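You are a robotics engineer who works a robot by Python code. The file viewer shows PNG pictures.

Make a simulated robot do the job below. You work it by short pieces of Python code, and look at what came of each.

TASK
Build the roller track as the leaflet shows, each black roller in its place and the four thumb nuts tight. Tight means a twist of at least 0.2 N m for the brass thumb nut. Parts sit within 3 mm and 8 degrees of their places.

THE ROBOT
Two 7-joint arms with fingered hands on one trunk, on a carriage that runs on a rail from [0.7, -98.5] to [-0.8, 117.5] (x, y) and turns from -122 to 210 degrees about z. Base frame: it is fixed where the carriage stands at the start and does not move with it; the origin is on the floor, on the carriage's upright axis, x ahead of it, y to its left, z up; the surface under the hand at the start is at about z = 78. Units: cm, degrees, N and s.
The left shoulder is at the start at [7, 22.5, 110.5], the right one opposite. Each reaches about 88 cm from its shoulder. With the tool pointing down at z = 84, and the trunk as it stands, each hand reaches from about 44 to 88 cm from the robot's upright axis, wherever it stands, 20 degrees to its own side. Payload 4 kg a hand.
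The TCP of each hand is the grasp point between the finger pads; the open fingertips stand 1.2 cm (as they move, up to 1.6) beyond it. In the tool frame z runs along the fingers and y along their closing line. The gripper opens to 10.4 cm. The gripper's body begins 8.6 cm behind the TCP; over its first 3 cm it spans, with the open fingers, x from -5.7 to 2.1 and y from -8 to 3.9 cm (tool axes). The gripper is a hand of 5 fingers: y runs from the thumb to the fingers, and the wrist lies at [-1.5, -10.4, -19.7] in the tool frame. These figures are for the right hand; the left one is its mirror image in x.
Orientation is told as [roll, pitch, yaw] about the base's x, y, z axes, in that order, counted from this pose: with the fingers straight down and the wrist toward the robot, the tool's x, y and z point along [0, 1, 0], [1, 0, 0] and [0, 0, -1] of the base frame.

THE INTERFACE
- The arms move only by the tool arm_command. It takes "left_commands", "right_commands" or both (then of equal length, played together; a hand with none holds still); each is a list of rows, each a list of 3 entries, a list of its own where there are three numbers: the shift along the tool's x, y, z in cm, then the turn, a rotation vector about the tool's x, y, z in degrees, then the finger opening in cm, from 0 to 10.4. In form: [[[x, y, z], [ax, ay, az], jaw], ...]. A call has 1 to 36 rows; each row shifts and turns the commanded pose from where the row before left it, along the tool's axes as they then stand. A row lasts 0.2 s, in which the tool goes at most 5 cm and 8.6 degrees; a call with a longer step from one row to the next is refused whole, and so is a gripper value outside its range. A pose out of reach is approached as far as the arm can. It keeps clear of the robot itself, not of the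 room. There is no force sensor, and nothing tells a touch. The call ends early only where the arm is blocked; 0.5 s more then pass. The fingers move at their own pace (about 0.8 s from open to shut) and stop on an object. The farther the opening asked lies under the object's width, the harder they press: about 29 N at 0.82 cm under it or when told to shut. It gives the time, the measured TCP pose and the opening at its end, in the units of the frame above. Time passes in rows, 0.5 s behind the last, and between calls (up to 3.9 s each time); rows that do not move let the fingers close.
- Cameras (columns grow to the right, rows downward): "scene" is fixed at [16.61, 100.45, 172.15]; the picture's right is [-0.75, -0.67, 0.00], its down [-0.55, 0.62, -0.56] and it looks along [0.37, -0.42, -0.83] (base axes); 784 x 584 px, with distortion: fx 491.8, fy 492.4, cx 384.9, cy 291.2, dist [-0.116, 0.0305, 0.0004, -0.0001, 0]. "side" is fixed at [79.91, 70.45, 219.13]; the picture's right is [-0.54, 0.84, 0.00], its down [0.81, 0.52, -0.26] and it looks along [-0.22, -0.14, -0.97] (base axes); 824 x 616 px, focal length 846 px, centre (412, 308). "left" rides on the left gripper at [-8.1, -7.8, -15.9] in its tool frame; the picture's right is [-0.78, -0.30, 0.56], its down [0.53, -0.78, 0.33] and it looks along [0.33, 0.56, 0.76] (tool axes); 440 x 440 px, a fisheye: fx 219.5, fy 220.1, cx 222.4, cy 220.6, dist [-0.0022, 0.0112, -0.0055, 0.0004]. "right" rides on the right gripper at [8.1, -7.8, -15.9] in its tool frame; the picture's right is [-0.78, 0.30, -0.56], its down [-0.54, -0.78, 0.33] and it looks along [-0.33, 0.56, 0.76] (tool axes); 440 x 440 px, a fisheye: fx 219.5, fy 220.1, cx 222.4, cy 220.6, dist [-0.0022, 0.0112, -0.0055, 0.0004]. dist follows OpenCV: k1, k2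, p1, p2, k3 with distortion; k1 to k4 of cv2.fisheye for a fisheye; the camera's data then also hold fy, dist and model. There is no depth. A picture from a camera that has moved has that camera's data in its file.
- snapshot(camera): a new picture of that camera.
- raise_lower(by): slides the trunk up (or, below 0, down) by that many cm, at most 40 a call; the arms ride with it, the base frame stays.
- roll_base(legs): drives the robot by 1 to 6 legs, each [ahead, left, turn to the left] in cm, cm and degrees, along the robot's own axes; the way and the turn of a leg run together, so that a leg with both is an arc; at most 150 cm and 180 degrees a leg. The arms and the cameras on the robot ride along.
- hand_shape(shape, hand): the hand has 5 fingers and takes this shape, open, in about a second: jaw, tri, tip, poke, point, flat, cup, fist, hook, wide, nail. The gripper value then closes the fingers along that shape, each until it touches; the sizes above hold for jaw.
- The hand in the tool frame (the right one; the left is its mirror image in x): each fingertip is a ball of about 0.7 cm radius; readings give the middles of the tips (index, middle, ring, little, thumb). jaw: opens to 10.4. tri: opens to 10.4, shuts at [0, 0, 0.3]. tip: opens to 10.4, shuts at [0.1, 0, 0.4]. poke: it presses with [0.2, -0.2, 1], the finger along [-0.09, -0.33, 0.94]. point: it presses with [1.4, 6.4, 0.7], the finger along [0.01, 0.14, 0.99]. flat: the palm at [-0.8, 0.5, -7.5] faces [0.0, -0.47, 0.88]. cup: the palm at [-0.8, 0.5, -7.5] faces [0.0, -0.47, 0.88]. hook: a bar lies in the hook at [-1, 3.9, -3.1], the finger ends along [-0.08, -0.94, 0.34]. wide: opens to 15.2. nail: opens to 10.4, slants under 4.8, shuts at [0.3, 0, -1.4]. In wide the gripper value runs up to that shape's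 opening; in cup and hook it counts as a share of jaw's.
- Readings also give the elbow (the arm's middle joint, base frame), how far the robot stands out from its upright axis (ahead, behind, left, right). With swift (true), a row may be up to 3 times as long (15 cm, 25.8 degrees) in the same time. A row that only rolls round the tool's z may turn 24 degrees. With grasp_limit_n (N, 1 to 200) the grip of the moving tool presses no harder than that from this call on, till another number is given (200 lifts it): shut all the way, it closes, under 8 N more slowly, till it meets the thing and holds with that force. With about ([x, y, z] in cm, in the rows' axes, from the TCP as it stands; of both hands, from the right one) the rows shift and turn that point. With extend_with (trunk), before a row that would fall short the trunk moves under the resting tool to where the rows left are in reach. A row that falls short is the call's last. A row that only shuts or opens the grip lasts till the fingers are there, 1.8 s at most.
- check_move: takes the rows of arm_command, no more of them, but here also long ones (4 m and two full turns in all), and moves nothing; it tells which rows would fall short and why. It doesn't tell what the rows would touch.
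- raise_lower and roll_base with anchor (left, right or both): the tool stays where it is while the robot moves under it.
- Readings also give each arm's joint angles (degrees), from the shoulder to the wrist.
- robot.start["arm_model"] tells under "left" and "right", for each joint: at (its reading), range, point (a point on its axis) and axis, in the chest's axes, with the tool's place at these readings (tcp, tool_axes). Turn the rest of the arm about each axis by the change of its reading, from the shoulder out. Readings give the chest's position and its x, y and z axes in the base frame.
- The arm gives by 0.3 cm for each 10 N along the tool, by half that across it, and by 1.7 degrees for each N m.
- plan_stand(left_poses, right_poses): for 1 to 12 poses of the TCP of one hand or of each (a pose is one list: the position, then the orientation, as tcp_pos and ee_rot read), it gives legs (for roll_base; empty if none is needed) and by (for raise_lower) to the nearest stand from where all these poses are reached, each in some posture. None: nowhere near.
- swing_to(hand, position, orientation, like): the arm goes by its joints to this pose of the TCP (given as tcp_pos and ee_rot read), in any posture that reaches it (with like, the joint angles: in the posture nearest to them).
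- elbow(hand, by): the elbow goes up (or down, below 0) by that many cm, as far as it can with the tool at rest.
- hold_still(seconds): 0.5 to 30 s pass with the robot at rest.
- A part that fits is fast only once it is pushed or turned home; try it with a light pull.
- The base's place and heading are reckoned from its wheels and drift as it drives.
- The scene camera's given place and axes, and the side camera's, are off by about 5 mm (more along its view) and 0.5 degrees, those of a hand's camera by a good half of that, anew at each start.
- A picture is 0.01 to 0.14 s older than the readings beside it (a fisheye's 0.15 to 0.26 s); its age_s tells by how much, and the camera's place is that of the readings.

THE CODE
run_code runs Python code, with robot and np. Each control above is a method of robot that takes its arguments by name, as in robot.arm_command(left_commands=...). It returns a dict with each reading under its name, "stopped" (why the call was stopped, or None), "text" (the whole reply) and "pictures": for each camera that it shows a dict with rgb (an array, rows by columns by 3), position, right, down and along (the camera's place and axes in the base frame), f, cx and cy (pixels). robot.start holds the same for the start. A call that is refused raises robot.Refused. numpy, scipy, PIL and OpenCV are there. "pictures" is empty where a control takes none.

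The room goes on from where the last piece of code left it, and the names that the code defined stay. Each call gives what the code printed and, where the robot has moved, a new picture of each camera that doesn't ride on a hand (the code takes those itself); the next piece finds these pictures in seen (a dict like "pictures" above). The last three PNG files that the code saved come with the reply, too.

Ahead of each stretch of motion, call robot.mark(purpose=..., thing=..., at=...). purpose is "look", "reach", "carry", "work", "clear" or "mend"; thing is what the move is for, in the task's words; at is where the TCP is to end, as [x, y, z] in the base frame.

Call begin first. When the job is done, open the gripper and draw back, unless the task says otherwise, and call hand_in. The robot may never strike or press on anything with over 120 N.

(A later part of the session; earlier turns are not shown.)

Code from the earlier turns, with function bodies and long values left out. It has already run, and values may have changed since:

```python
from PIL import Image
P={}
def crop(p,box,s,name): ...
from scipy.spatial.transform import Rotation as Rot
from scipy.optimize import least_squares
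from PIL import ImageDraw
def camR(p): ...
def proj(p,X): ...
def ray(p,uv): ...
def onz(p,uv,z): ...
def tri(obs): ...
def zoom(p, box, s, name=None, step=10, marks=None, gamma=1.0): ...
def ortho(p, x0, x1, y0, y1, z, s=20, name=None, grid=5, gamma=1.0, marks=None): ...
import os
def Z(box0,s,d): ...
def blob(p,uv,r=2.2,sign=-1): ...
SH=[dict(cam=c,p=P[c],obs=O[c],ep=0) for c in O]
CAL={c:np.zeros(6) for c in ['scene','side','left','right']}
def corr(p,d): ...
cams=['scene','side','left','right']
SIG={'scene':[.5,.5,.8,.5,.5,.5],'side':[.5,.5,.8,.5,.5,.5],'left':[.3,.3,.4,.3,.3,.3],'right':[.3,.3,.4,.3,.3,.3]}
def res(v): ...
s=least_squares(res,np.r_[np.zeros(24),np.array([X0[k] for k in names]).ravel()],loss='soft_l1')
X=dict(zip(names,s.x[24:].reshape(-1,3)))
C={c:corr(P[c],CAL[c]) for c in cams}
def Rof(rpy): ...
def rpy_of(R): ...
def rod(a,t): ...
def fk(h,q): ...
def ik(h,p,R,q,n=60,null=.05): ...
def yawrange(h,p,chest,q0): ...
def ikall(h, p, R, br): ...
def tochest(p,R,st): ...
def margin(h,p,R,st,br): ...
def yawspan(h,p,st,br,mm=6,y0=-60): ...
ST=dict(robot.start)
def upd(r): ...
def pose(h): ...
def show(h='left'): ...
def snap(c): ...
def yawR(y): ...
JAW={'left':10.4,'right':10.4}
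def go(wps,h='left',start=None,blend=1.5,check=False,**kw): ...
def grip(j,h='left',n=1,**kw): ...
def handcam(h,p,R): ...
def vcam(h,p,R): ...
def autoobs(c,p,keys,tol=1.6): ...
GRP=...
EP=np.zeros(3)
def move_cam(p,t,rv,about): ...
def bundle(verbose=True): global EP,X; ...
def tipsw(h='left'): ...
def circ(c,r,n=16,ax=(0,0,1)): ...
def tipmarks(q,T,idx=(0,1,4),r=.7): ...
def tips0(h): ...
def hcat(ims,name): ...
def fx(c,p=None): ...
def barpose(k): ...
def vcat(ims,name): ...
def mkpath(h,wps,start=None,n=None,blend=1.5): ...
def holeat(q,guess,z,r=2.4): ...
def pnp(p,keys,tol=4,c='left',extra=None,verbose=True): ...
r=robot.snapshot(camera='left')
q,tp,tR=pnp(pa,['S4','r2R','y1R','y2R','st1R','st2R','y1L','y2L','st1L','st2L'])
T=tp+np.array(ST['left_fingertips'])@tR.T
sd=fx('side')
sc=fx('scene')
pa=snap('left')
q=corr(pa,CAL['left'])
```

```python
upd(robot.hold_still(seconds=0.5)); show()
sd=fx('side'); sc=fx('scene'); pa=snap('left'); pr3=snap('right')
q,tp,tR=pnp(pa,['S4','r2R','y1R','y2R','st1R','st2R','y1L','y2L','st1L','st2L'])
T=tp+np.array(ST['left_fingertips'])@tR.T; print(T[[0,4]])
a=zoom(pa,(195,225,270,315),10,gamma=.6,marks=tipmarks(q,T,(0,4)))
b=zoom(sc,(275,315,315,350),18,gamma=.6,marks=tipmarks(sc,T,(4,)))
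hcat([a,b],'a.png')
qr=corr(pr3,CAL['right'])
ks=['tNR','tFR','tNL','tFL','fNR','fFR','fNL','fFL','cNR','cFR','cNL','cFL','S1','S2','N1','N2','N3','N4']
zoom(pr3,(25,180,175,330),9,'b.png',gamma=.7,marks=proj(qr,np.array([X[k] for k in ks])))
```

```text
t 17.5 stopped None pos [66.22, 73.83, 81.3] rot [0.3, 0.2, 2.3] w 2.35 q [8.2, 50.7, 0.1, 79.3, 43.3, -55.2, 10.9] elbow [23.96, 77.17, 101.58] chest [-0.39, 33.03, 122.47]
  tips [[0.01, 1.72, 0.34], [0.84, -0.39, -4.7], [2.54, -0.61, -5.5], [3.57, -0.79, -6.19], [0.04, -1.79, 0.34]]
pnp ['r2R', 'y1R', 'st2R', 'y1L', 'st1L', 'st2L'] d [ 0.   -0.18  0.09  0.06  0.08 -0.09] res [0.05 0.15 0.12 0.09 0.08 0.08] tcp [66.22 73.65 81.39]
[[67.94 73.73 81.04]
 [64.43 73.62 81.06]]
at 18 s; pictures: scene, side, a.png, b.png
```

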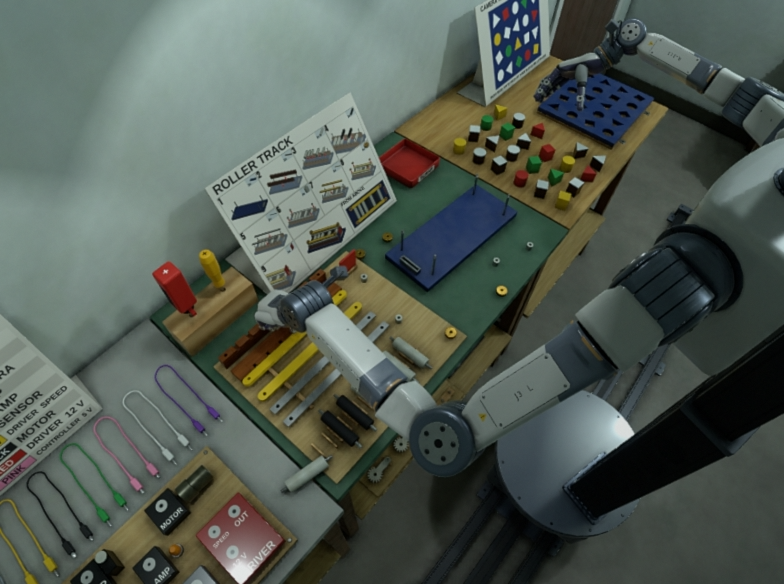

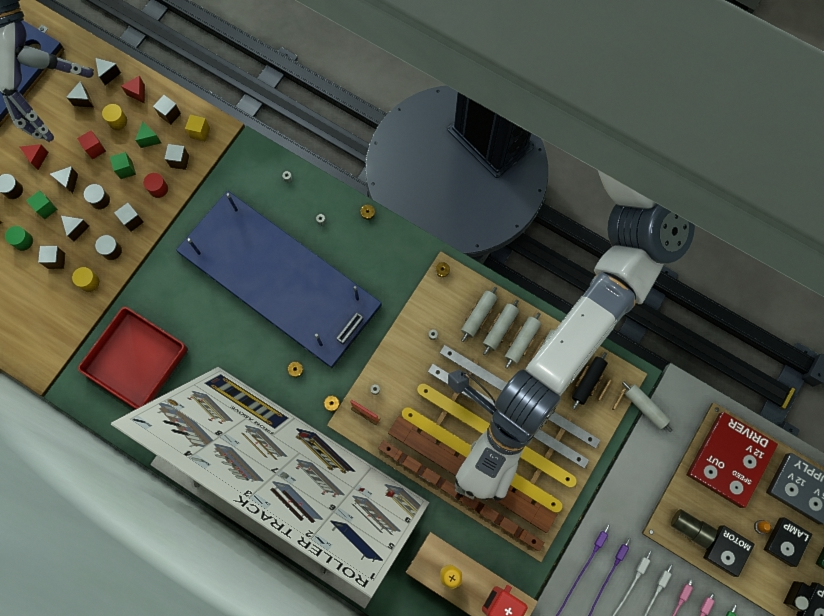

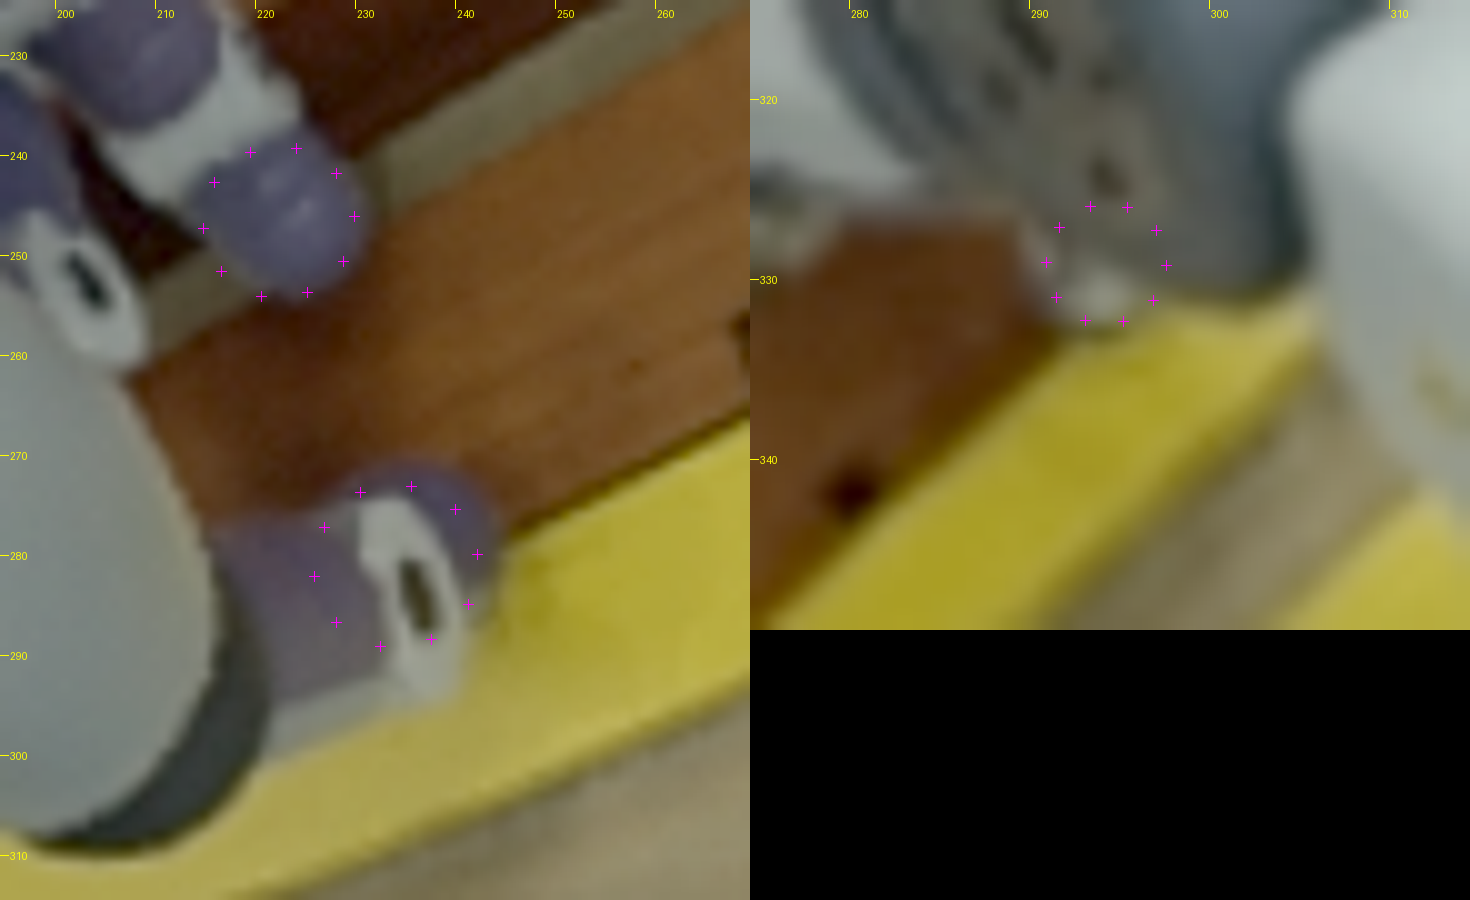

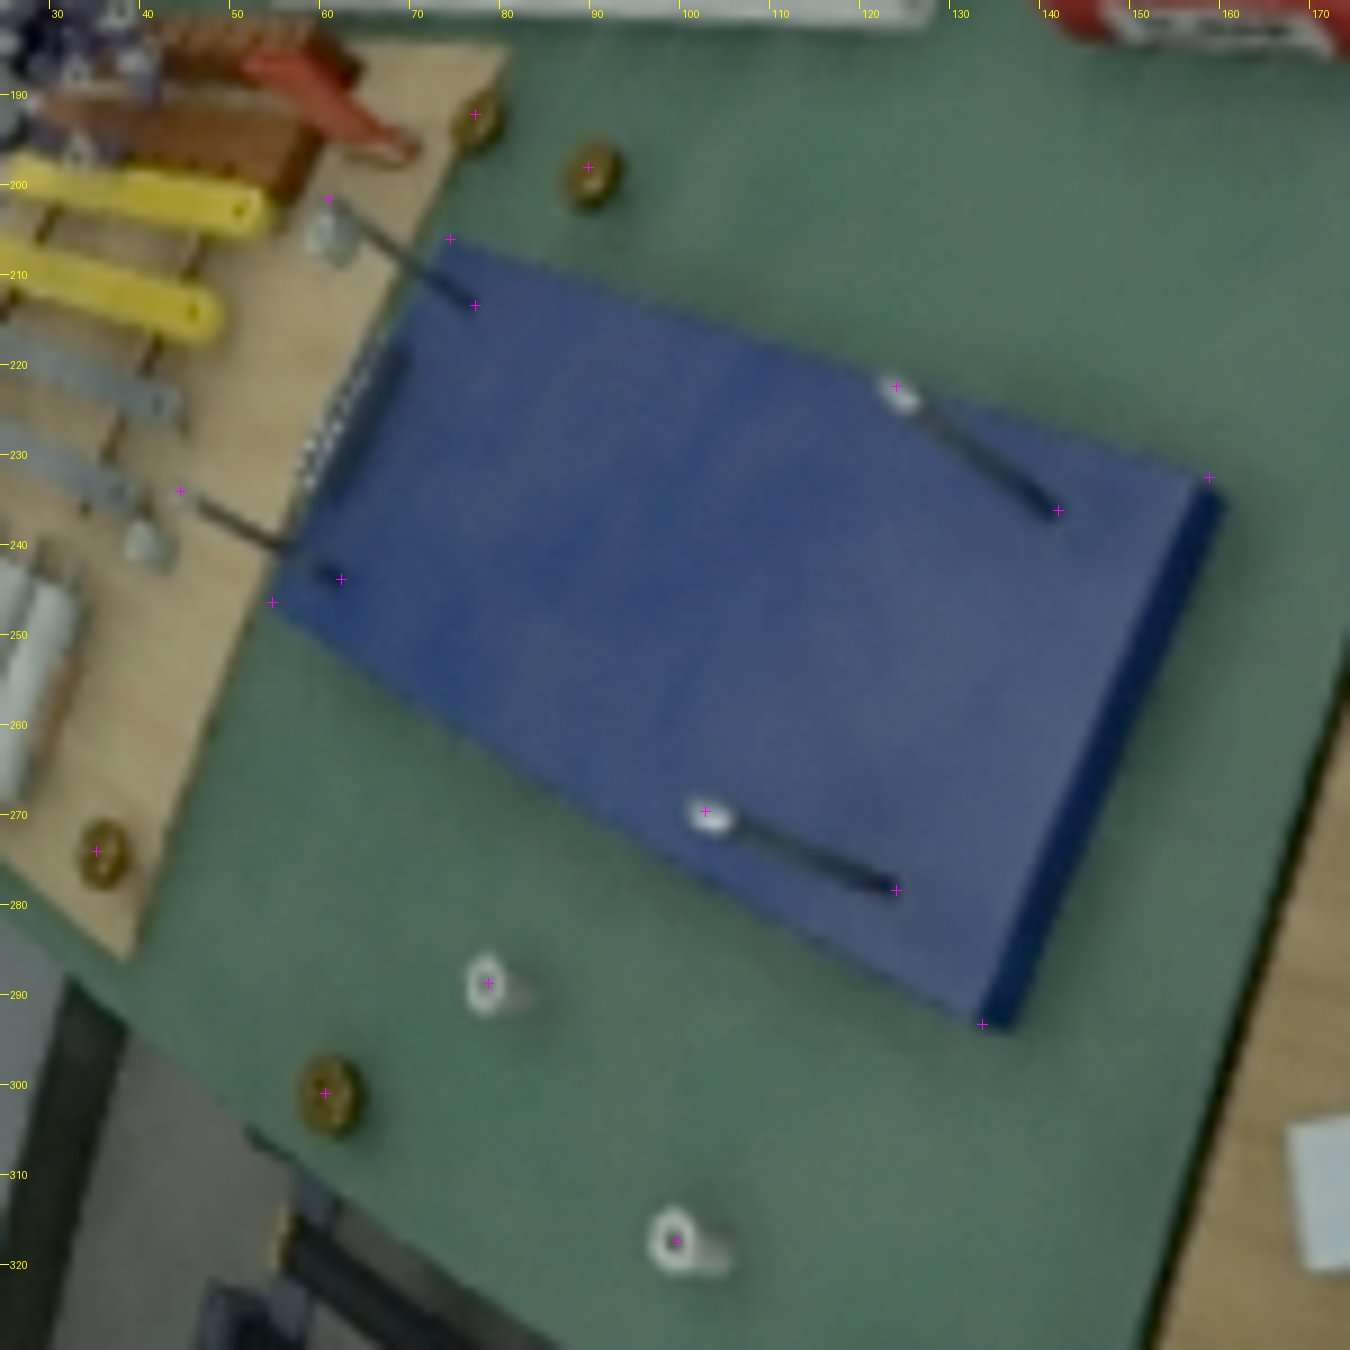

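```python
fs=sorted(os.listdir('pics'),key=lambda f:os.path.getmtime('pics/'+f)); print(len(fs),fs)
def jointpts(S,h='left'):
    a,R,pts,axs=fk(h,S[h+'_joint angles']); M=np.array(S['chest axes']).T; o=np.array(S['chest position'])
    W=np.array(S[h+'_tcp_pos'])+Rof(S[h+'_ee_rot'])@np.array([1.5 if h=='left' else -1.5,-10.4,-19.73])
    return dict(tcp=o+M@a,E=np.array(S[h+'_elbow']),Efk=o+M@pts[3],aE=M@axs[3],W=W,Wfk=o+M@pts[5],aW=M@axs[5])
J0=jointpts(robot.start); J1=jointpts(ST); print(J0,J1,sep='\n')
def axm(q,P0,a): return proj(q,P0+np.outer(np.arange(-7,7.1,1),a))
ims=[zoom(C['scene'],(595,365,665,435),7,gamma=.7,marks=axm(C['scene'],J0['E'],J0['aE'])),zoom(C['scene'],(520,170,590,240),7,gamma=.7,marks=axm(C['scene'],J0['W'],J0['aW']))]
hcat(ims,'a.png')
ims=[zoom(sc,(405,405,475,475),7,gamma=.7,marks=axm(sc,J1['E'],J1['aE'])),zoom(sc,(265,280,335,350),7,gamma=.7,marks=axm(sc,J1['W'],J1['aW'])),zoom(sd,(625,195,695,265),7,gamma=.7,marks=axm(sd,J1['E'],J1['aE']))]
hcat(ims,'b.png')
vcat([ortho(q,58,74,56,92,79.63,40,grid=1,gamma=.7) for q in (sd,sc)],'c.png')
```

```text
106 ['001_scene.png', '015_scene.json', '025_left.png', '036_scene.png', '044_left.png', '005_right.png', '012_right.png', '010_side.png', '042_side.png', '000_scene.png', '042_scene.png', '003_side.png', '047_left.png', '051_scene.json', '010_scene.png', '028_side.png', '000_left.json', '029_scene.png', '036_scene.json', '000_left.png', '002_scene.png', '007_scene.png', '015_side.png', '021_scene.png', '015_side.json', '049_side.json', '005_right.json', '027_scene.png', '000_scene.json', '058_side.png', '021_scene.json', '050_side.png', '049_scene.json', '044_left.json', '004_left.json', '004_left.png', '011_left.png', '001_side.png', '001_side.json', '034_scene.png', '003_side.json', '027_side.png',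 '039_side.json', '010_side.json', '027_scene.json', '035_side.json', '054_side.json', '035_side.png', '026_right.json', '031_left.json', '051_scene.png', '000_right.png', '011_left.json', '025_left.json', '021_side.json', '034_side.json', '028_side.json', '058_side.json', '015_scene.png', '027_side.json', '021_side.png', '040_scene.json', '047_left.json', '050_side.json', '041_left.json', '007_side.json', '042_side.json', '049_scene.png', '007_side.png', '046_left.json', '052_left.png', '052_left.json', '045_scene.png', '042_scene.json', '033_left.png', '026_right.png', '049_side.png', '058_scene.json', '055_scene.png', '007_scene.json', '046_left.png', '058_scene.png', '056_left.json', '045_scene.json', '041_left.png', '054_side.png', '033_left.json', '029_scene.json', '045_side.png', '031_left.png', '010_scene.json', '002_scene.json', '039_side.png', '057_right.json', '000_side.json', '057_right.png', '040_scene.png', '055_scene.json', '034_scene.json', '056_left.png', '034_side.png', '012_right.json', '001_scene.json', '000_right.json', '000_side.png', '045_side.json']
{'tcp': array([ 39.41,  48.56, 106.76]), 'E': array([  8.82,  55.65, 102.15]), 'Efk': array([  8.78,  55.52, 102.17]), 'aE': array([ 0.73, -0.2 , -0.65]), 'W': array([ 28.93,  50.  , 126.53]), 'Wfk': array([ 28.97,  50.06, 126.48]), 'aW': array([-0.19, -0.97, -0.14])}
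{'tcp': array([66.33, 73.91, 81.32]), 'E': array([ 23.96,  77.17, 101.58]), 'Efk': array([ 23.89,  77.09, 101.51]), 'aE': array([-0.05, -0.64, -0.77]), 'W': array([ 55.84,  74.81, 101.07]), 'Wfk': array([ 55.88,  74.91, 101.07]), 'aW': array([-0.11, -0.99, -0.12])}
at 18 s; pictures: a.png, b.png, c.png
```

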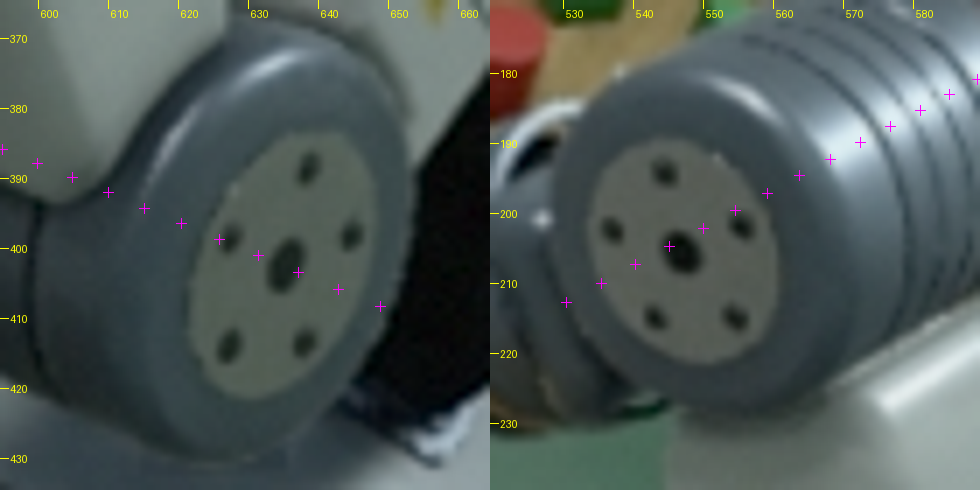

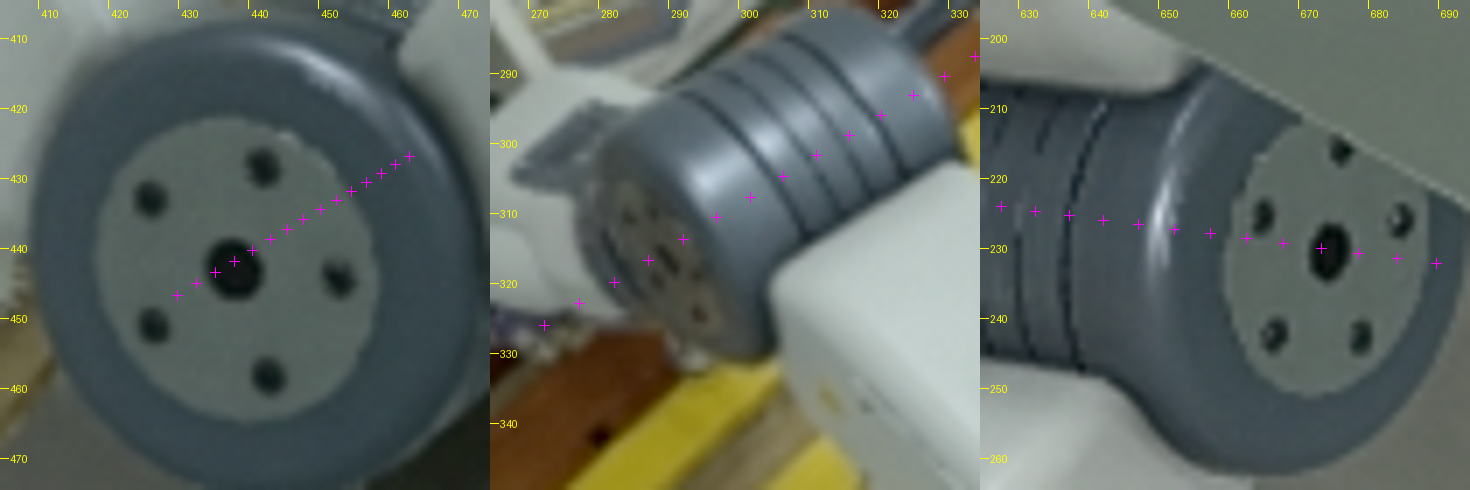

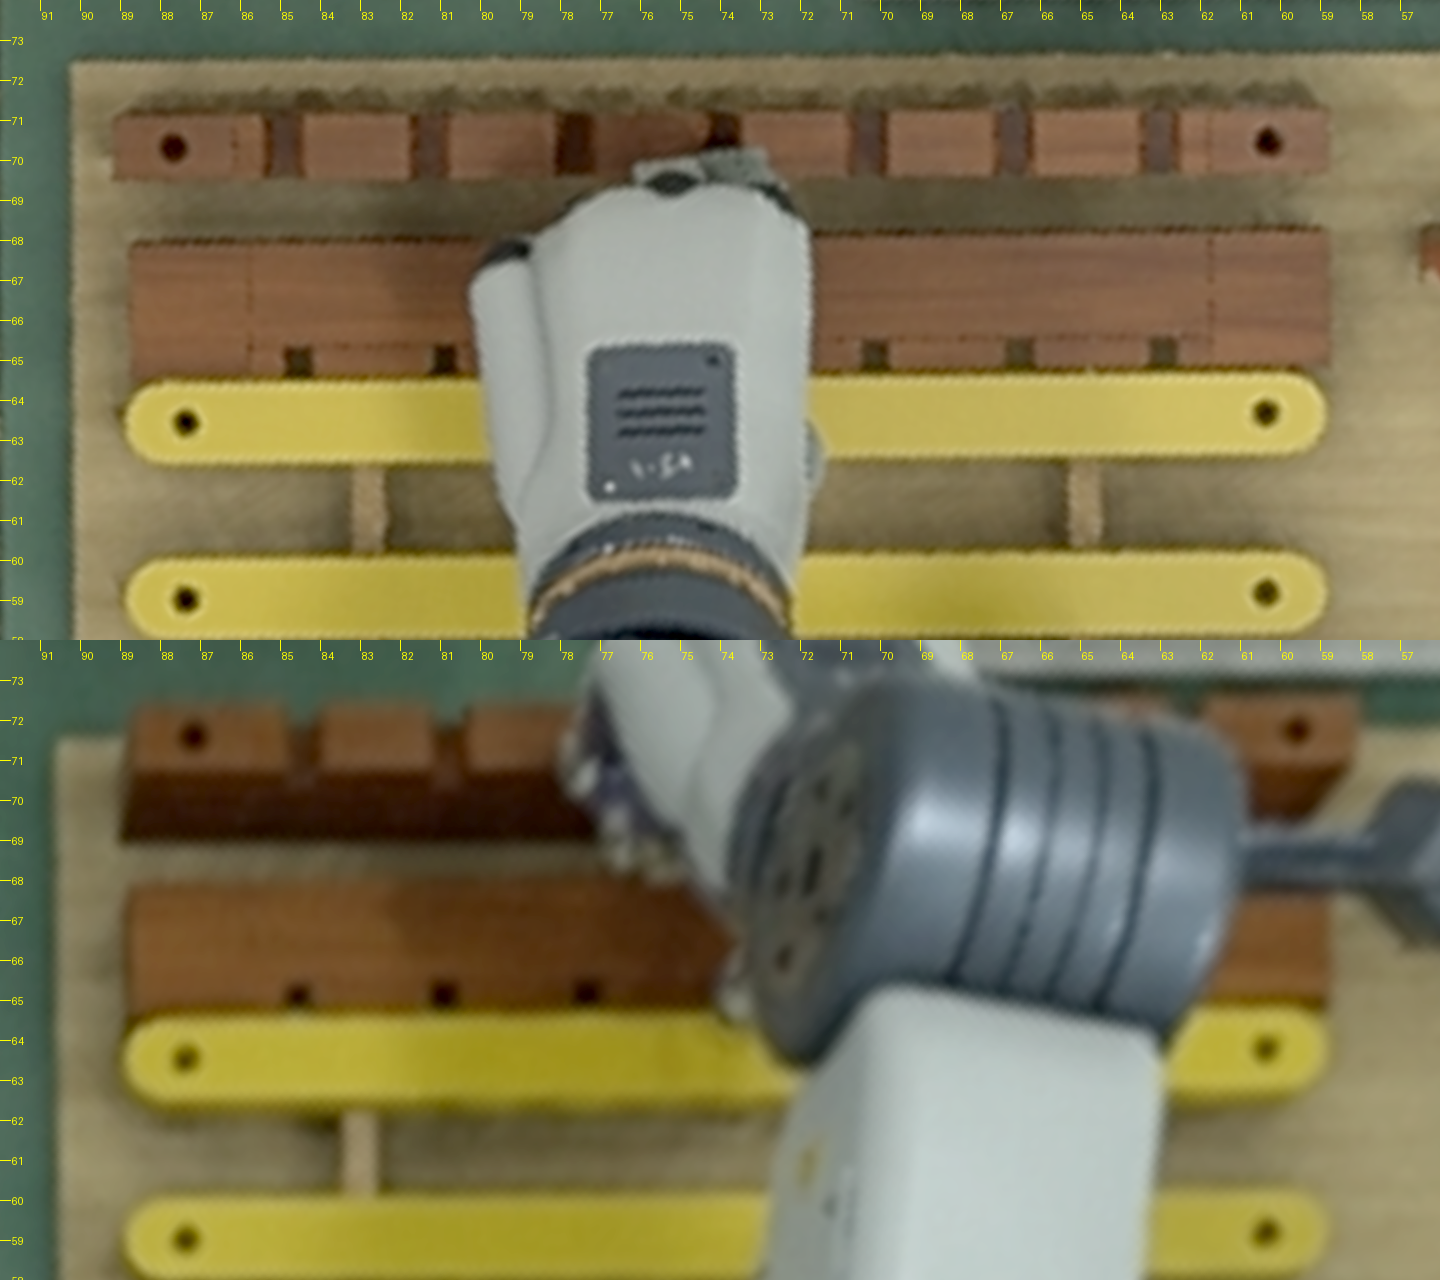

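```python
for f in sorted(os.listdir('pics')):
    if f.endswith('scene.json'): print(f,open('pics/'+f).read()[:60])
def load(f): return np.array(Image.open('pics/'+f).convert('RGB'))
fl=[f for f in sorted(os.listdir('pics')) if f.endswith('scene.png')]
W=Image.new('RGB',(392*4,292*4))
for i,f in enumerate(fl[:16]):
    im=Image.open('pics/'+f).resize((392,292)); ImageDraw.Draw(im).text((5,5),f,fill=(255,0,0)); W.paste(im,(392*(i%4),292*(i//4)))
W.save('a.png'); print(fl)
```

```text
000_scene.json {"position": [16.61, 100.45, 172.15], "right": [-0.7457, -0.
001_scene.json {"position": [16.61, 100.45, 172.15], "right": [-0.7457, -0.
002_scene.json {"position": [16.61, 100.45, 172.15], "right": [-0.7457, -0.
007_scene.json {"position": [16.61, 100.45, 172.15], "right": [-0.7457, -0.
010_scene.json {"position": [16.61, 100.45, 172.15], "right": [-0.7457, -0.
015_scene.json {"position": [16.61, 100.45, 172.15], "right": [-0.7457, -0.
021_scene.json {"position": [16.61, 100.45, 172.15], "right": [-0.7457, -0.
027_scene.json {"position": [16.61, 100.45, 172.15], "right": [-0.7457, -0.
029_scene.json {"position": [16.61, 100.45, 172.15], "right": [-0.7457, -0.
034_scene.json {"position": [16.61, 100.45, 172.15], "right": [-0.7457, -0.
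036_scene.json {"position": [16.61, 100.45, 172.15], "right": [-0.7457, -0.
040_scene.json {"position": [16.61, 100.45, 172.15], "right": [-0.7457, -0.
042_scene.json {"position": [16.61, 100.45, 172.15], "right": [-0.7457, -0.
045_scene.json {"position": [16.61, 100.45, 172.15], "right": [-0.7457, -0.
049_scene.json {"position": [16.61, 100.45, 172.15], "right": [-0.7457, -0.
051_scene.json {"position": [16.61, 100.45, 172.15], "right": [-0.7457, -0.
055_scene.json {"position": [16.61, 100.45, 172.15], "right": [-0.7457, -0.
058_scene.json {"position": [16.61, 100.45, 172.15], "right": [-0.7457, -0.
['000_scene.png', '001_scene.png', '002_scene.png', '007_scene.png', '010_scene.png', '015_scene.png', '021_scene.png', '027_scene.png', '029_scene.png', '034_scene.png', '036_scene.png', '040_scene.png', '042_scene.png', '045_scene.png', '049_scene.png', '051_scene.png', '055_scene.png', '058_scene.png']
at 18 s; pictures: a.png
```

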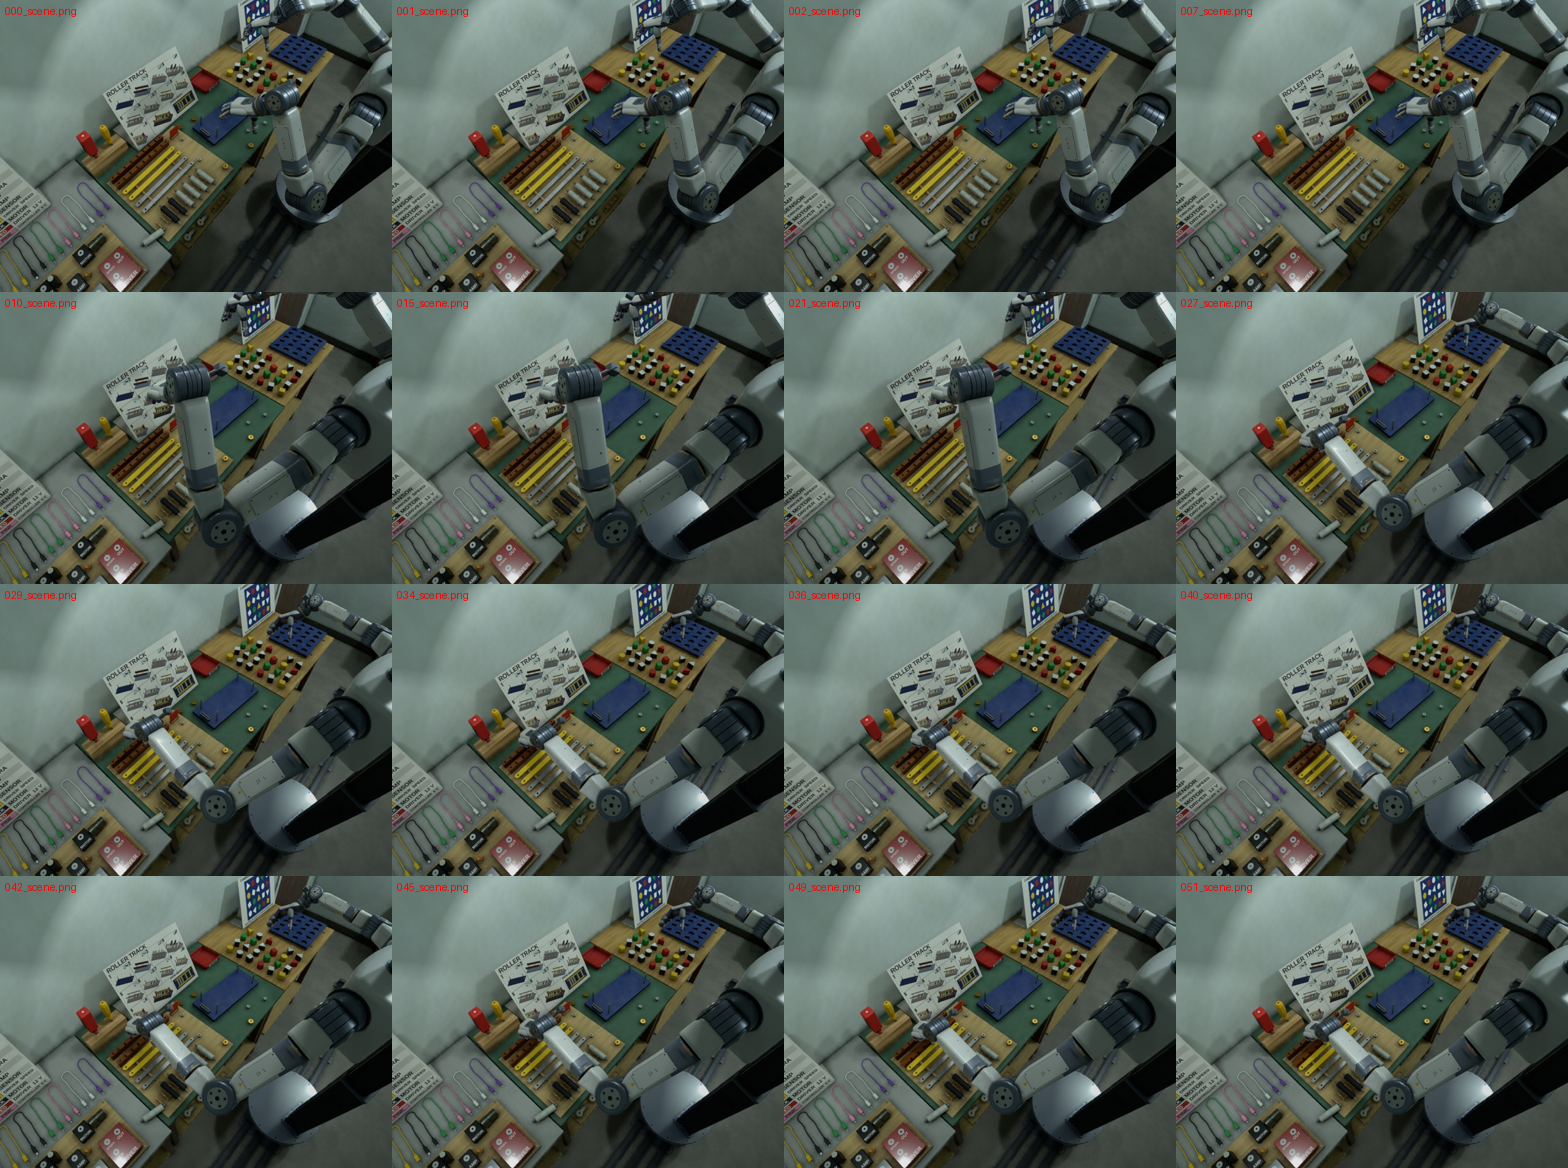

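```python
CA=[[0.9661,-0.2583,0],[0.2583,0.9661,0],[0,0,1.]]
def mkS(pos,rot,q,el,ch): return {'left_tcp_pos':pos,'left_ee_rot':rot,'left_joint angles':q,'left_elbow':el,'chest position':ch,'chest axes':CA}
DS={'002':robot.start,
 '010':mkS([50.39,69.8,118.69],[-.1,0,-15],[2.3,73.5,44.7,115.4,81.3,-103.6,13.7],[22.75,84.23,114.23],[-.15,33.05,122.41]),
 '027':mkS([66.62,74.07,87.1],[.1,.1,.7],[9.2,55.2,2.3,84.2,47.7,-61.3,10.8],[24.62,78.74,103.45],[-.17,33.01,122.45]),
 '040':mkS([66.5,73.78,84.42],[.1,0,.2],[8.5,53.4,1.3,82.25,46.6,-58.3,9.6],[24.29,78.07,102.77],[-.21,33.02,122.38]),
 '045':mkS([66.58,74.05,83.08],[-.2,-.1,2.3],[8.3,51.9,1.0,81.0,44.3,-56.9,11.5],[24.14,77.46,102.17],[-.2,33.01,122.38]),
 '058':dict(ST)}
ROB=[]; tiles=[]
for n,S in DS.items():
    J=jointpts(S); print(n,'fk-read',(J['tcp']-S['left_tcp_pos']).round(2),(J['Efk']-J['E']).round(2))
    for c in ('scene','side'):
        f=f'{n}_{c}.png' if os.path.exists(f'pics/{n}_{c}.png') else f'{int(n)+1:03d}_{c}.png'
        q=dict(C[c]); q['rgb']=load(f)
        for j,d in (('E',-4.3),('W',-3.6)):
            if c=='side' and (j=='W' or n in('002','010')): continue
            P0=(J[j]+J[j+'fk'])/2; a=J['a'+j]; u=proj(q,P0+d*a); b=blob(q,blob(q,u,6 if j=='E' else 4),5.5 if j=='E' else 3.8)
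            ROB.append((n,c,j,P0,a,b)); bx=(int(b[0])-14,int(b[1])-14,int(b[0])+14,int(b[1])+14); tiles.append(zoom(q,bx,5,step=100,marks=[b],gamma=.7))
o=Image.new('RGB',(140*8,280))
for i,t_ in enumerate(tiles): o.paste(t_,(140*(i%8),140*(i//8)))
o.save('a.png')
def res(v,full=False):
    r=[]
    for n,c,j,P0,a,b in ROB:
        Pw=P0+(v[3] if j=='E' else v[4])*a-v[:3]+(np.r_[EP[:2],0] if n=='002' else 0)
        r.append((proj(C[c],Pw)-b)*np.linalg.norm(Pw-C[c]['position'])/C[c]['f'])
    return np.array(r) if full else np.array(r).ravel()/.06
s=least_squares(res,[0,0,0,-4.3,-3.6],loss='soft_l1'); print(s.x,np.sqrt(np.diag(np.linalg.inv(s.jac.T@s.jac))))
for x_,r_ in zip(ROB,res(s.x,True)): print(x_[:3],r_)
```

```text
002 fk-read [ 0.08  0.06 -0.04] [-0.04 -0.13  0.02]
010 fk-read [ 0.07 -0.05  0.05] [-0.11  0.18 -0.07]
027 fk-read [ 0.09 -0.1  -0.  ] [-0.1  -0.09  0.23]
040 fk-read [0.08 0.02 0.02] [-0.07 -0.01 -0.11]
Traceback (most recent call last):
  File "code29", line 15, in <module>
    q=dict(C[c]); q['rgb']=load(f)
                           ~~~~^^^
  File "code28", line 4, in load
    def load(f): return np.array(Image.open('pics/'+f).convert('RGB'))
                                 ~~~~~~~~~~^^^^^^^^^^^
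FileNotFoundError: [Errno 2] No such file or directory: 'pics/041_side.png'
at 18 s; pictures: none, as the robot has not moved
```

```python
ROB=[]; tiles=[]
for n,S in DS.items():
    J=jointpts(S)
    for c in ('scene','side'):
        f=[f for f in (f'{int(n)+k:03d}_{c}.png' for k in (0,1,-1)) if os.path.exists('pics/'+f)][0]
        q=dict(C[c]); q['rgb']=load(f)
        for j,d in (('E',-4.3),('W',-3.6)):
            if c=='side' and (j=='W' or n in('002','010')): continue
            P0=(J[j]+J[j+'fk'])/2; a=J['a'+j]; u=proj(q,P0+d*a); b=blob(q,blob(q,u,6 if j=='E' else 4),5.5 if j=='E' else 3.8)
            ROB.append((n,c,j,P0,a,b)); bx=(int(b[0])-14,int(b[1])-14,int(b[0])+14,int(b[1])+14); tiles.append(zoom(q,bx,5,step=100,marks=[b],gamma=.7))
o=Image.new('RGB',(140*8,280))
for i,t_ in enumerate(tiles): o.paste(t_,(140*(i%8),140*(i//8)))
o.save('a.png')
def res(v,full=False):
    r=[]
    for n,c,j,P0,a,b in ROB:
        Pw=P0+(v[3] if j=='E' else v[4])*a-v[:3]+(np.r_[EP[:2],0] if n=='002' else 0)
        r.append((proj(C[c],Pw)-b)*np.linalg.norm(Pw-C[c]['position'])/C[c]['f'])
    return np.array(r) if full else np.array(r).ravel()/.06
s=least_squares(res,[0,0,0,-4.3,-3.6],loss='soft_l1'); print(s.x,np.sqrt(np.diag(np.linalg.inv(s.jac.T@s.jac))))
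for x_,r_ in zip(ROB,res(s.x,True)): print(x_[:3],r_)
```

```text
[ 0.09  0.14  0.4  -4.7  -3.68] [0.03 0.05 0.06 0.08 0.05]
('002', 'scene', 'E') [-0.07  0.09]
('002', 'scene', 'W') [-0.13  0.03]
('010', 'scene', 'E') [ 0.04 -0.09]
('010', 'scene', 'W') [-0.11  0.04]
('027', 'scene', 'E') [-0.09  0.  ]
('027', 'scene', 'W') [ 0.02 -0.04]
('027', 'side', 'E') [-0.03  0.01]
('040', 'scene', 'E') [-0.02 -0.01]
('040', 'scene', 'W') [ 0.12 -0.02]
('040', 'side', 'E') [ 0.01 -0.08]
('045', 'scene', 'E') [ 0.03 -0.06]
('045', 'scene', 'W') [ 0.03 -0.01]
('045', 'side', 'E') [-0.01 -0.14]
('058', 'scene', 'E') [-0.07  0.06]
('058', 'scene', 'W') [-0.02 -0.  ]
('058', 'side', 'E') [ 0.16 -0.09]
at 18 s; pictures: a.png
```

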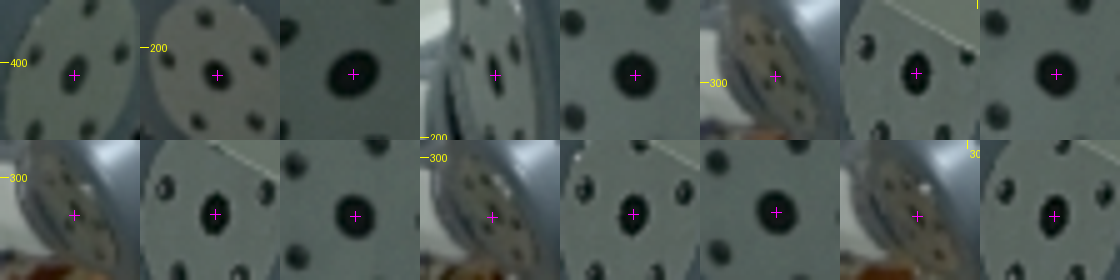

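```python
DD=np.array([-4.7,-3.68])
for k in ('r1R_now','r1L_now'): X.pop(k,None)
SH[7]['obs'].update({'S1':np.array([99.3,317.4]),'S2':np.array([78.4,288.9]),'fNR':np.array([123.2,278.7]),'fFR':np.array([141.2,236.9]),'tNR':np.array([102.6,270.0]),'tFR':np.array([123.9,222.8])})
def bundle(verbose=True):
    global X,EP,DD
    names=sorted({k for s_ in SH for k in s_['obs']}); ix={k:i for i,k in enumerate(names)}
    hs=[i for i,s_ in enumerate(SH) if s_['cam'] in('left','right')]; n0=29+6*len(hs)
    def camof(i,v):
        s_=SH[i]; c=s_['cam']; j=cams.index(c); q=corr(s_['p'],v[6*j:6*j+6])
        if i in hs:
            d=v[29+6*hs.index(i):][:6]; q=move_cam(q,d[:3],d[3:],np.array(s_['p']['position']))
            if s_['ep']==0: q=move_cam(q,np.r_[v[24:26],0],[0,0,v[26]],np.array([0,33,0.]))
        return q
    def res(v):
        Xs=v[n0:].reshape(-1,3); r=[v[6*j:6*j+6]/SIG[c] for j,c in enumerate(cams)]+[v[24:27]/[.3,.5,.3]]
        r.append((v[29:n0].reshape(-1,6)/[.06,.06,.06,.1,.1,.1]).ravel()); qs={}
        for i,s_ in enumerate(SH):
            ks=list(s_['obs']); w=np.array([1/.2 if k[0] in 'SNyrs' else 1/.6 for k in ks])[:,None]; q=camof(i,v); qs.setdefault(s_['cam'],q)
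            r.append(((proj(q,Xs[[ix[k] for k in ks]])-np.array([s_['obs'][k] for k in ks]))*w).ravel())
        for c in ('scene','side'):
            L=[x_ for x_ in ROB if x_[1]==c]; Pw=np.array([P0+(v[27] if j=='E' else v[28])*a+(np.r_[v[24:26],0] if n=='002' else 0) for n,_,j,P0,a,b in L])
            r.append(((proj(qs[c],Pw)-np.array([x_[5] for x_ in L]))*np.linalg.norm(Pw-qs[c]['position'],axis=1)[:,None]/qs[c]['f']/.07).ravel())
        for g in GRP: z=Xs[[ix[k] for k in g],2]; r.append((z-z.mean())/.02)
        for a in ['NL','NR','FL','FR']: r.append((Xs[ix['t'+a],:2]-Xs[ix['f'+a],:2])/.02)
        for a in ['r1','r2','y1','y2','st1','st2']: r.append([(np.linalg.norm(Xs[ix[a+'L']]-Xs[ix[a+'R']])-27)/.02])
        return np.concatenate(r)
    v0=np.r_[np.concatenate([CAL[c] for c in cams]),EP,DD,np.zeros(6*len(hs)),np.array([X[k] for k in names]).ravel()]
    s=least_squares(res,v0,loss='soft_l1',max_nfev=25); v=s.x
    for j,c in enumerate(cams): CAL[c]=v[6*j:6*j+6]; print(c,CAL[c])
    EP=v[24:27]; DD=v[27:29]; print('EP',EP,DD); X.update(dict(zip(names,v[n0:].reshape(-1,3))))
    for i,s_ in enumerate(SH):
        q=camof(i,v); s_['q']=q; e=np.array([proj(q,X[k])-u for k,u in s_['obs'].items()])
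        if verbose: print(i,s_['cam'],len(e),'rms',np.sqrt((e**2).mean()).round(2),v[29+6*hs.index(i):][:6] if i in hs else '')
    for c in ('scene','side'): C[c]=SH[[s_['cam'] for s_ in SH].index(c)]['q']
bundle()
for k in sorted(X): print(k,X[k],end='; ')
q,tp,tR=pnp(pa,['S4','r2R','y1R','st1R','st2R','y1L','st1L','st2L'])
T=tp+np.array(ST['left_fingertips'])@tR.T; print(T[[0,4]])
a=zoom(pa,(195,225,270,315),10,gamma=.6,marks=tipmarks(q,T,(0,4)))
b=zoom(P['right'],(170,180,260,345),5.5,gamma=.7,marks=tipmarks(corr(P['right'],CAL['right']),tips0('right'),(0,4)))
hcat([a,b],'a.png')
```

```text
scene [-0.15 -0.27  0.35 -0.14  0.81  0.32]
side [-0.02  0.17 -0.15  0.09  0.2  -0.01]
left [-0.31 -0.11 -0.2   0.12  0.13 -0.19]
right [ 0.05 -0.21 -0.27 -0.12  0.03  0.17]
EP [ 0.08 -0.06  0.05] [-4.66 -3.69]
0 side 35 rms 0.18 
1 scene 30 rms 0.15 
2 left 25 rms 0.26 [ 0.01  0.03 -0.01  0.08 -0.01 -0.03]
3 right 17 rms 0.12 [ 0.02 -0.01 -0.02 -0.02 -0.06  0.  ]
4 left 13 rms 0.07 [-0.02 -0.03  0.03 -0.1   0.02  0.08]
5 right 14 rms 0.08 [-0.   -0.    0.02 -0.02  0.02 -0.04]
6 left 12 rms 0.05 [ 0.    0.   -0.01 -0.01 -0.01 -0.04]
7 right 7 rms 0.22 [-0.01  0.01  0.02  0.07  0.02  0.03]
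N1 [37.59 34.58 79.21]; N2 [39.68 51.47 79.82]; N3 [67.76 39.86 79.21]; N4 [69.26 48.28 79.22]; S1 [39.68 18.79 79.66]; S2 [43.24 28.44 79.66]; S3 [50.35 56.29 80.14]; S4 [63.49 53.18 80.14]; bFL [72.35 90.56 78.56]; bNL [36.47 90.29 78.56]; bNR [36.66 49.25 78.56]; cFL [64.18 44.88 79.78]; cFR [61.65 10.7  79.78]; cNL [50.46 45.9  79.78]; cNR [47.82 11.71 79.78]; fFL [62.01 41.36 79.93]; fFR [59.99 14.5  79.93]; fNL [52.09 42.1  79.93]; fNR [50.02 15.21 79.93]; r1L [66.67 87.5  81.91]; r1R [66.84 60.5  81.91]; r2L [70.47 87.53 81.91]; r2R [70.64 60.53 81.91]; st1L [51.45 87.39 79.72]; st1R [51.62 60.39 79.72]; st2L [55.25 87.41 79.72]; st2R [55.42 60.41 79.73]; tFL [62.01 41.36 86.87]; tFR [60.   14.5  86.87]; tNL [52.09 42.1  86.88]; tNR [50.02 15.21 86.88]; y1L [59.05 87.45 80.  ]; y1R [59.23 60.45 79.99]; y2L [62.85 87.47 79.99]; y2R [63.02 60.48 79.99]; pnp ['r2R', 'y1R', 'st2R', 'y1L', 'st1L', 'st2L'] d [-0.   -0.19  0.09  0.05  0.08 -0.07] res [0.04 0.15 0.11 0.1  0.08 0.08] tcp [66.22 73.64 81.39]
[[67.93 73.72 81.04]
 [64.42 73.62 81.06]]
at 18 s; pictures: a.png
```

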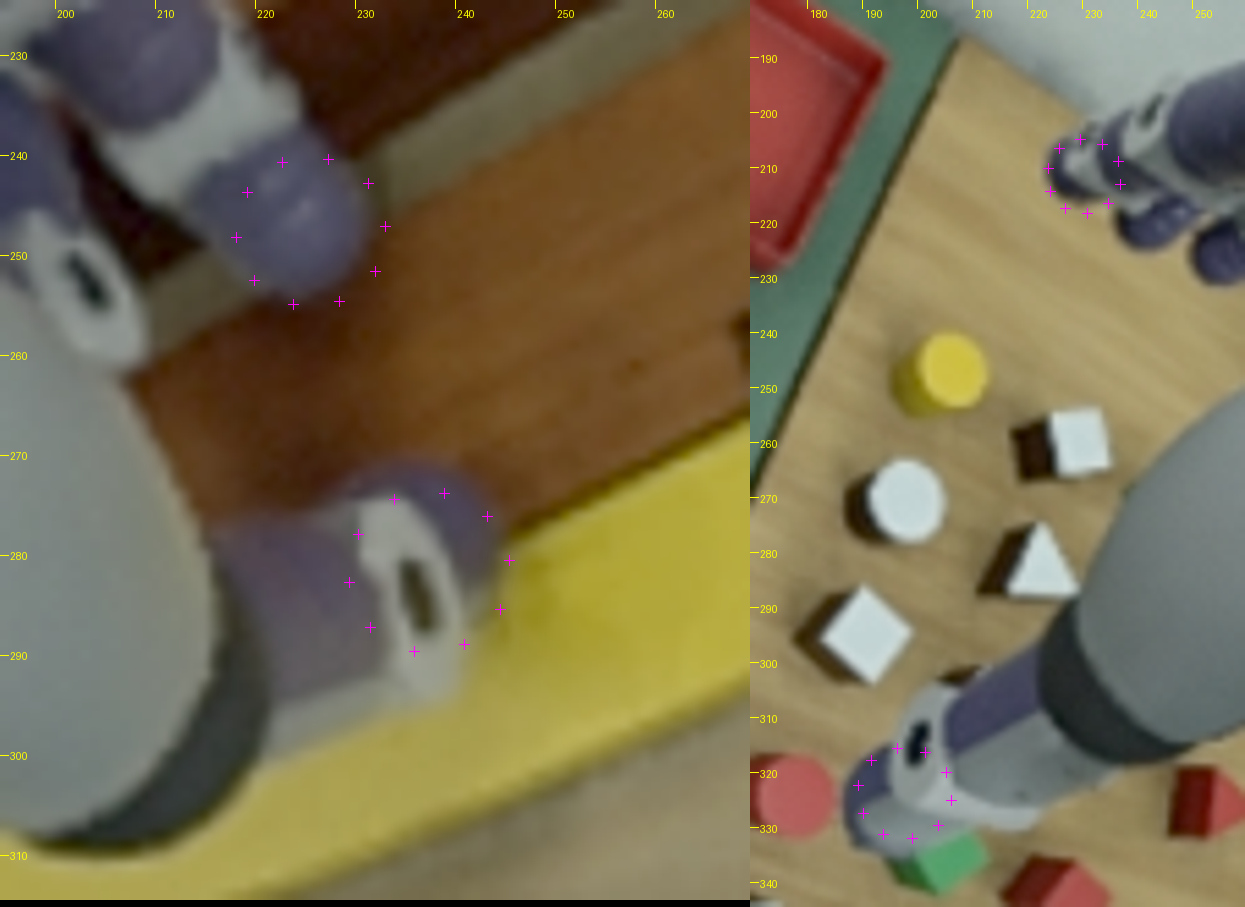

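```python
robot.mark(purpose='mend',thing='brown rail',at=[66.3,73.8,84.7])
upd(robot.arm_command(left_commands=[[[0,0,-1.0],[0,0,0],2.3],[[0,0,-1.6],[0,0,0],2.3],[[0,0,-1.5],[0,0,0],2.3]])); show()
upd(robot.hand_shape(shape='tri',hand='left')); JAW['left']=10.4
c,y=barpose('r2'); print(c,y)
robot.mark(purpose='reach',thing='brown rail',at=[c[0],c[1],81.7])
go([((c[0]+.05,c[1],84.2),y,3.0,.9)])
sd=fx('side'); sc=fx('scene'); pa=snap('left')
q,tp,tR=pnp(pa,['S4','r2R','y1R','st1R','st2R','y1L','st1L','st2L'])
vcat([ortho(q_,58,74,56,92,80.17,40,grid=1,gamma=.7) for q_ in (sd,q)],'a.png')
for k in ['r2L','r2R']: print(k,holeat(sd,X[k],81.91)-X[k])
```

```text
t 18.8 stopped None pos [66.28, 73.55, 84.88] rot [0.2, 0.0, 2.3] w 2.09 q [8.1, 53.2, 1.7, 83.9, 44.3, -59.6, 13.0] elbow [24.12, 78.28, 102.65] chest [-0.26, 33.07, 122.49]
  tips [[-0.07, 1.87, 0.5], [0.84, -0.39, -4.7], [2.54, -0.61, -5.5], [3.57, -0.79, -6.19], [0.05, -1.88, 0.3]]
[70.56 74.03 81.91] 0.35635427196280123
rows 7 err [-0.1   0.23 -0.02] [ 0.    0.   -0.16]
t 21.7 stopped None pos [70.51, 74.26, 84.18] rot [0.0, 0.0, 0.2] w 3.06 q [19.9, 50.4, -4.0, 70.8, 46.4, -57.5, 3.6] elbow [28.06, 75.81, 102.7] chest [-0.25, 33.08, 122.49]
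  tips [[-0.94, 2.16, 0.4], [0.88, 2.2, 0.47], [2.54, -0.61, -5.5], [3.73, -0.87, -6.12], [0.01, -2.31, 0.27]]
pnp ['r2R', 'y1R', 'y1L', 'st2L'] d [-0.03  0.02  0.02  0.03  0.02  0.04] res [0.01 0.03 0.03 0.05] tcp [70.48 74.28 84.2 ]
r2L [0.02 0.   0.  ]
r2R [-0.    0.01  0.  ]
at 22 s; pictures: scene, side, a.png
```

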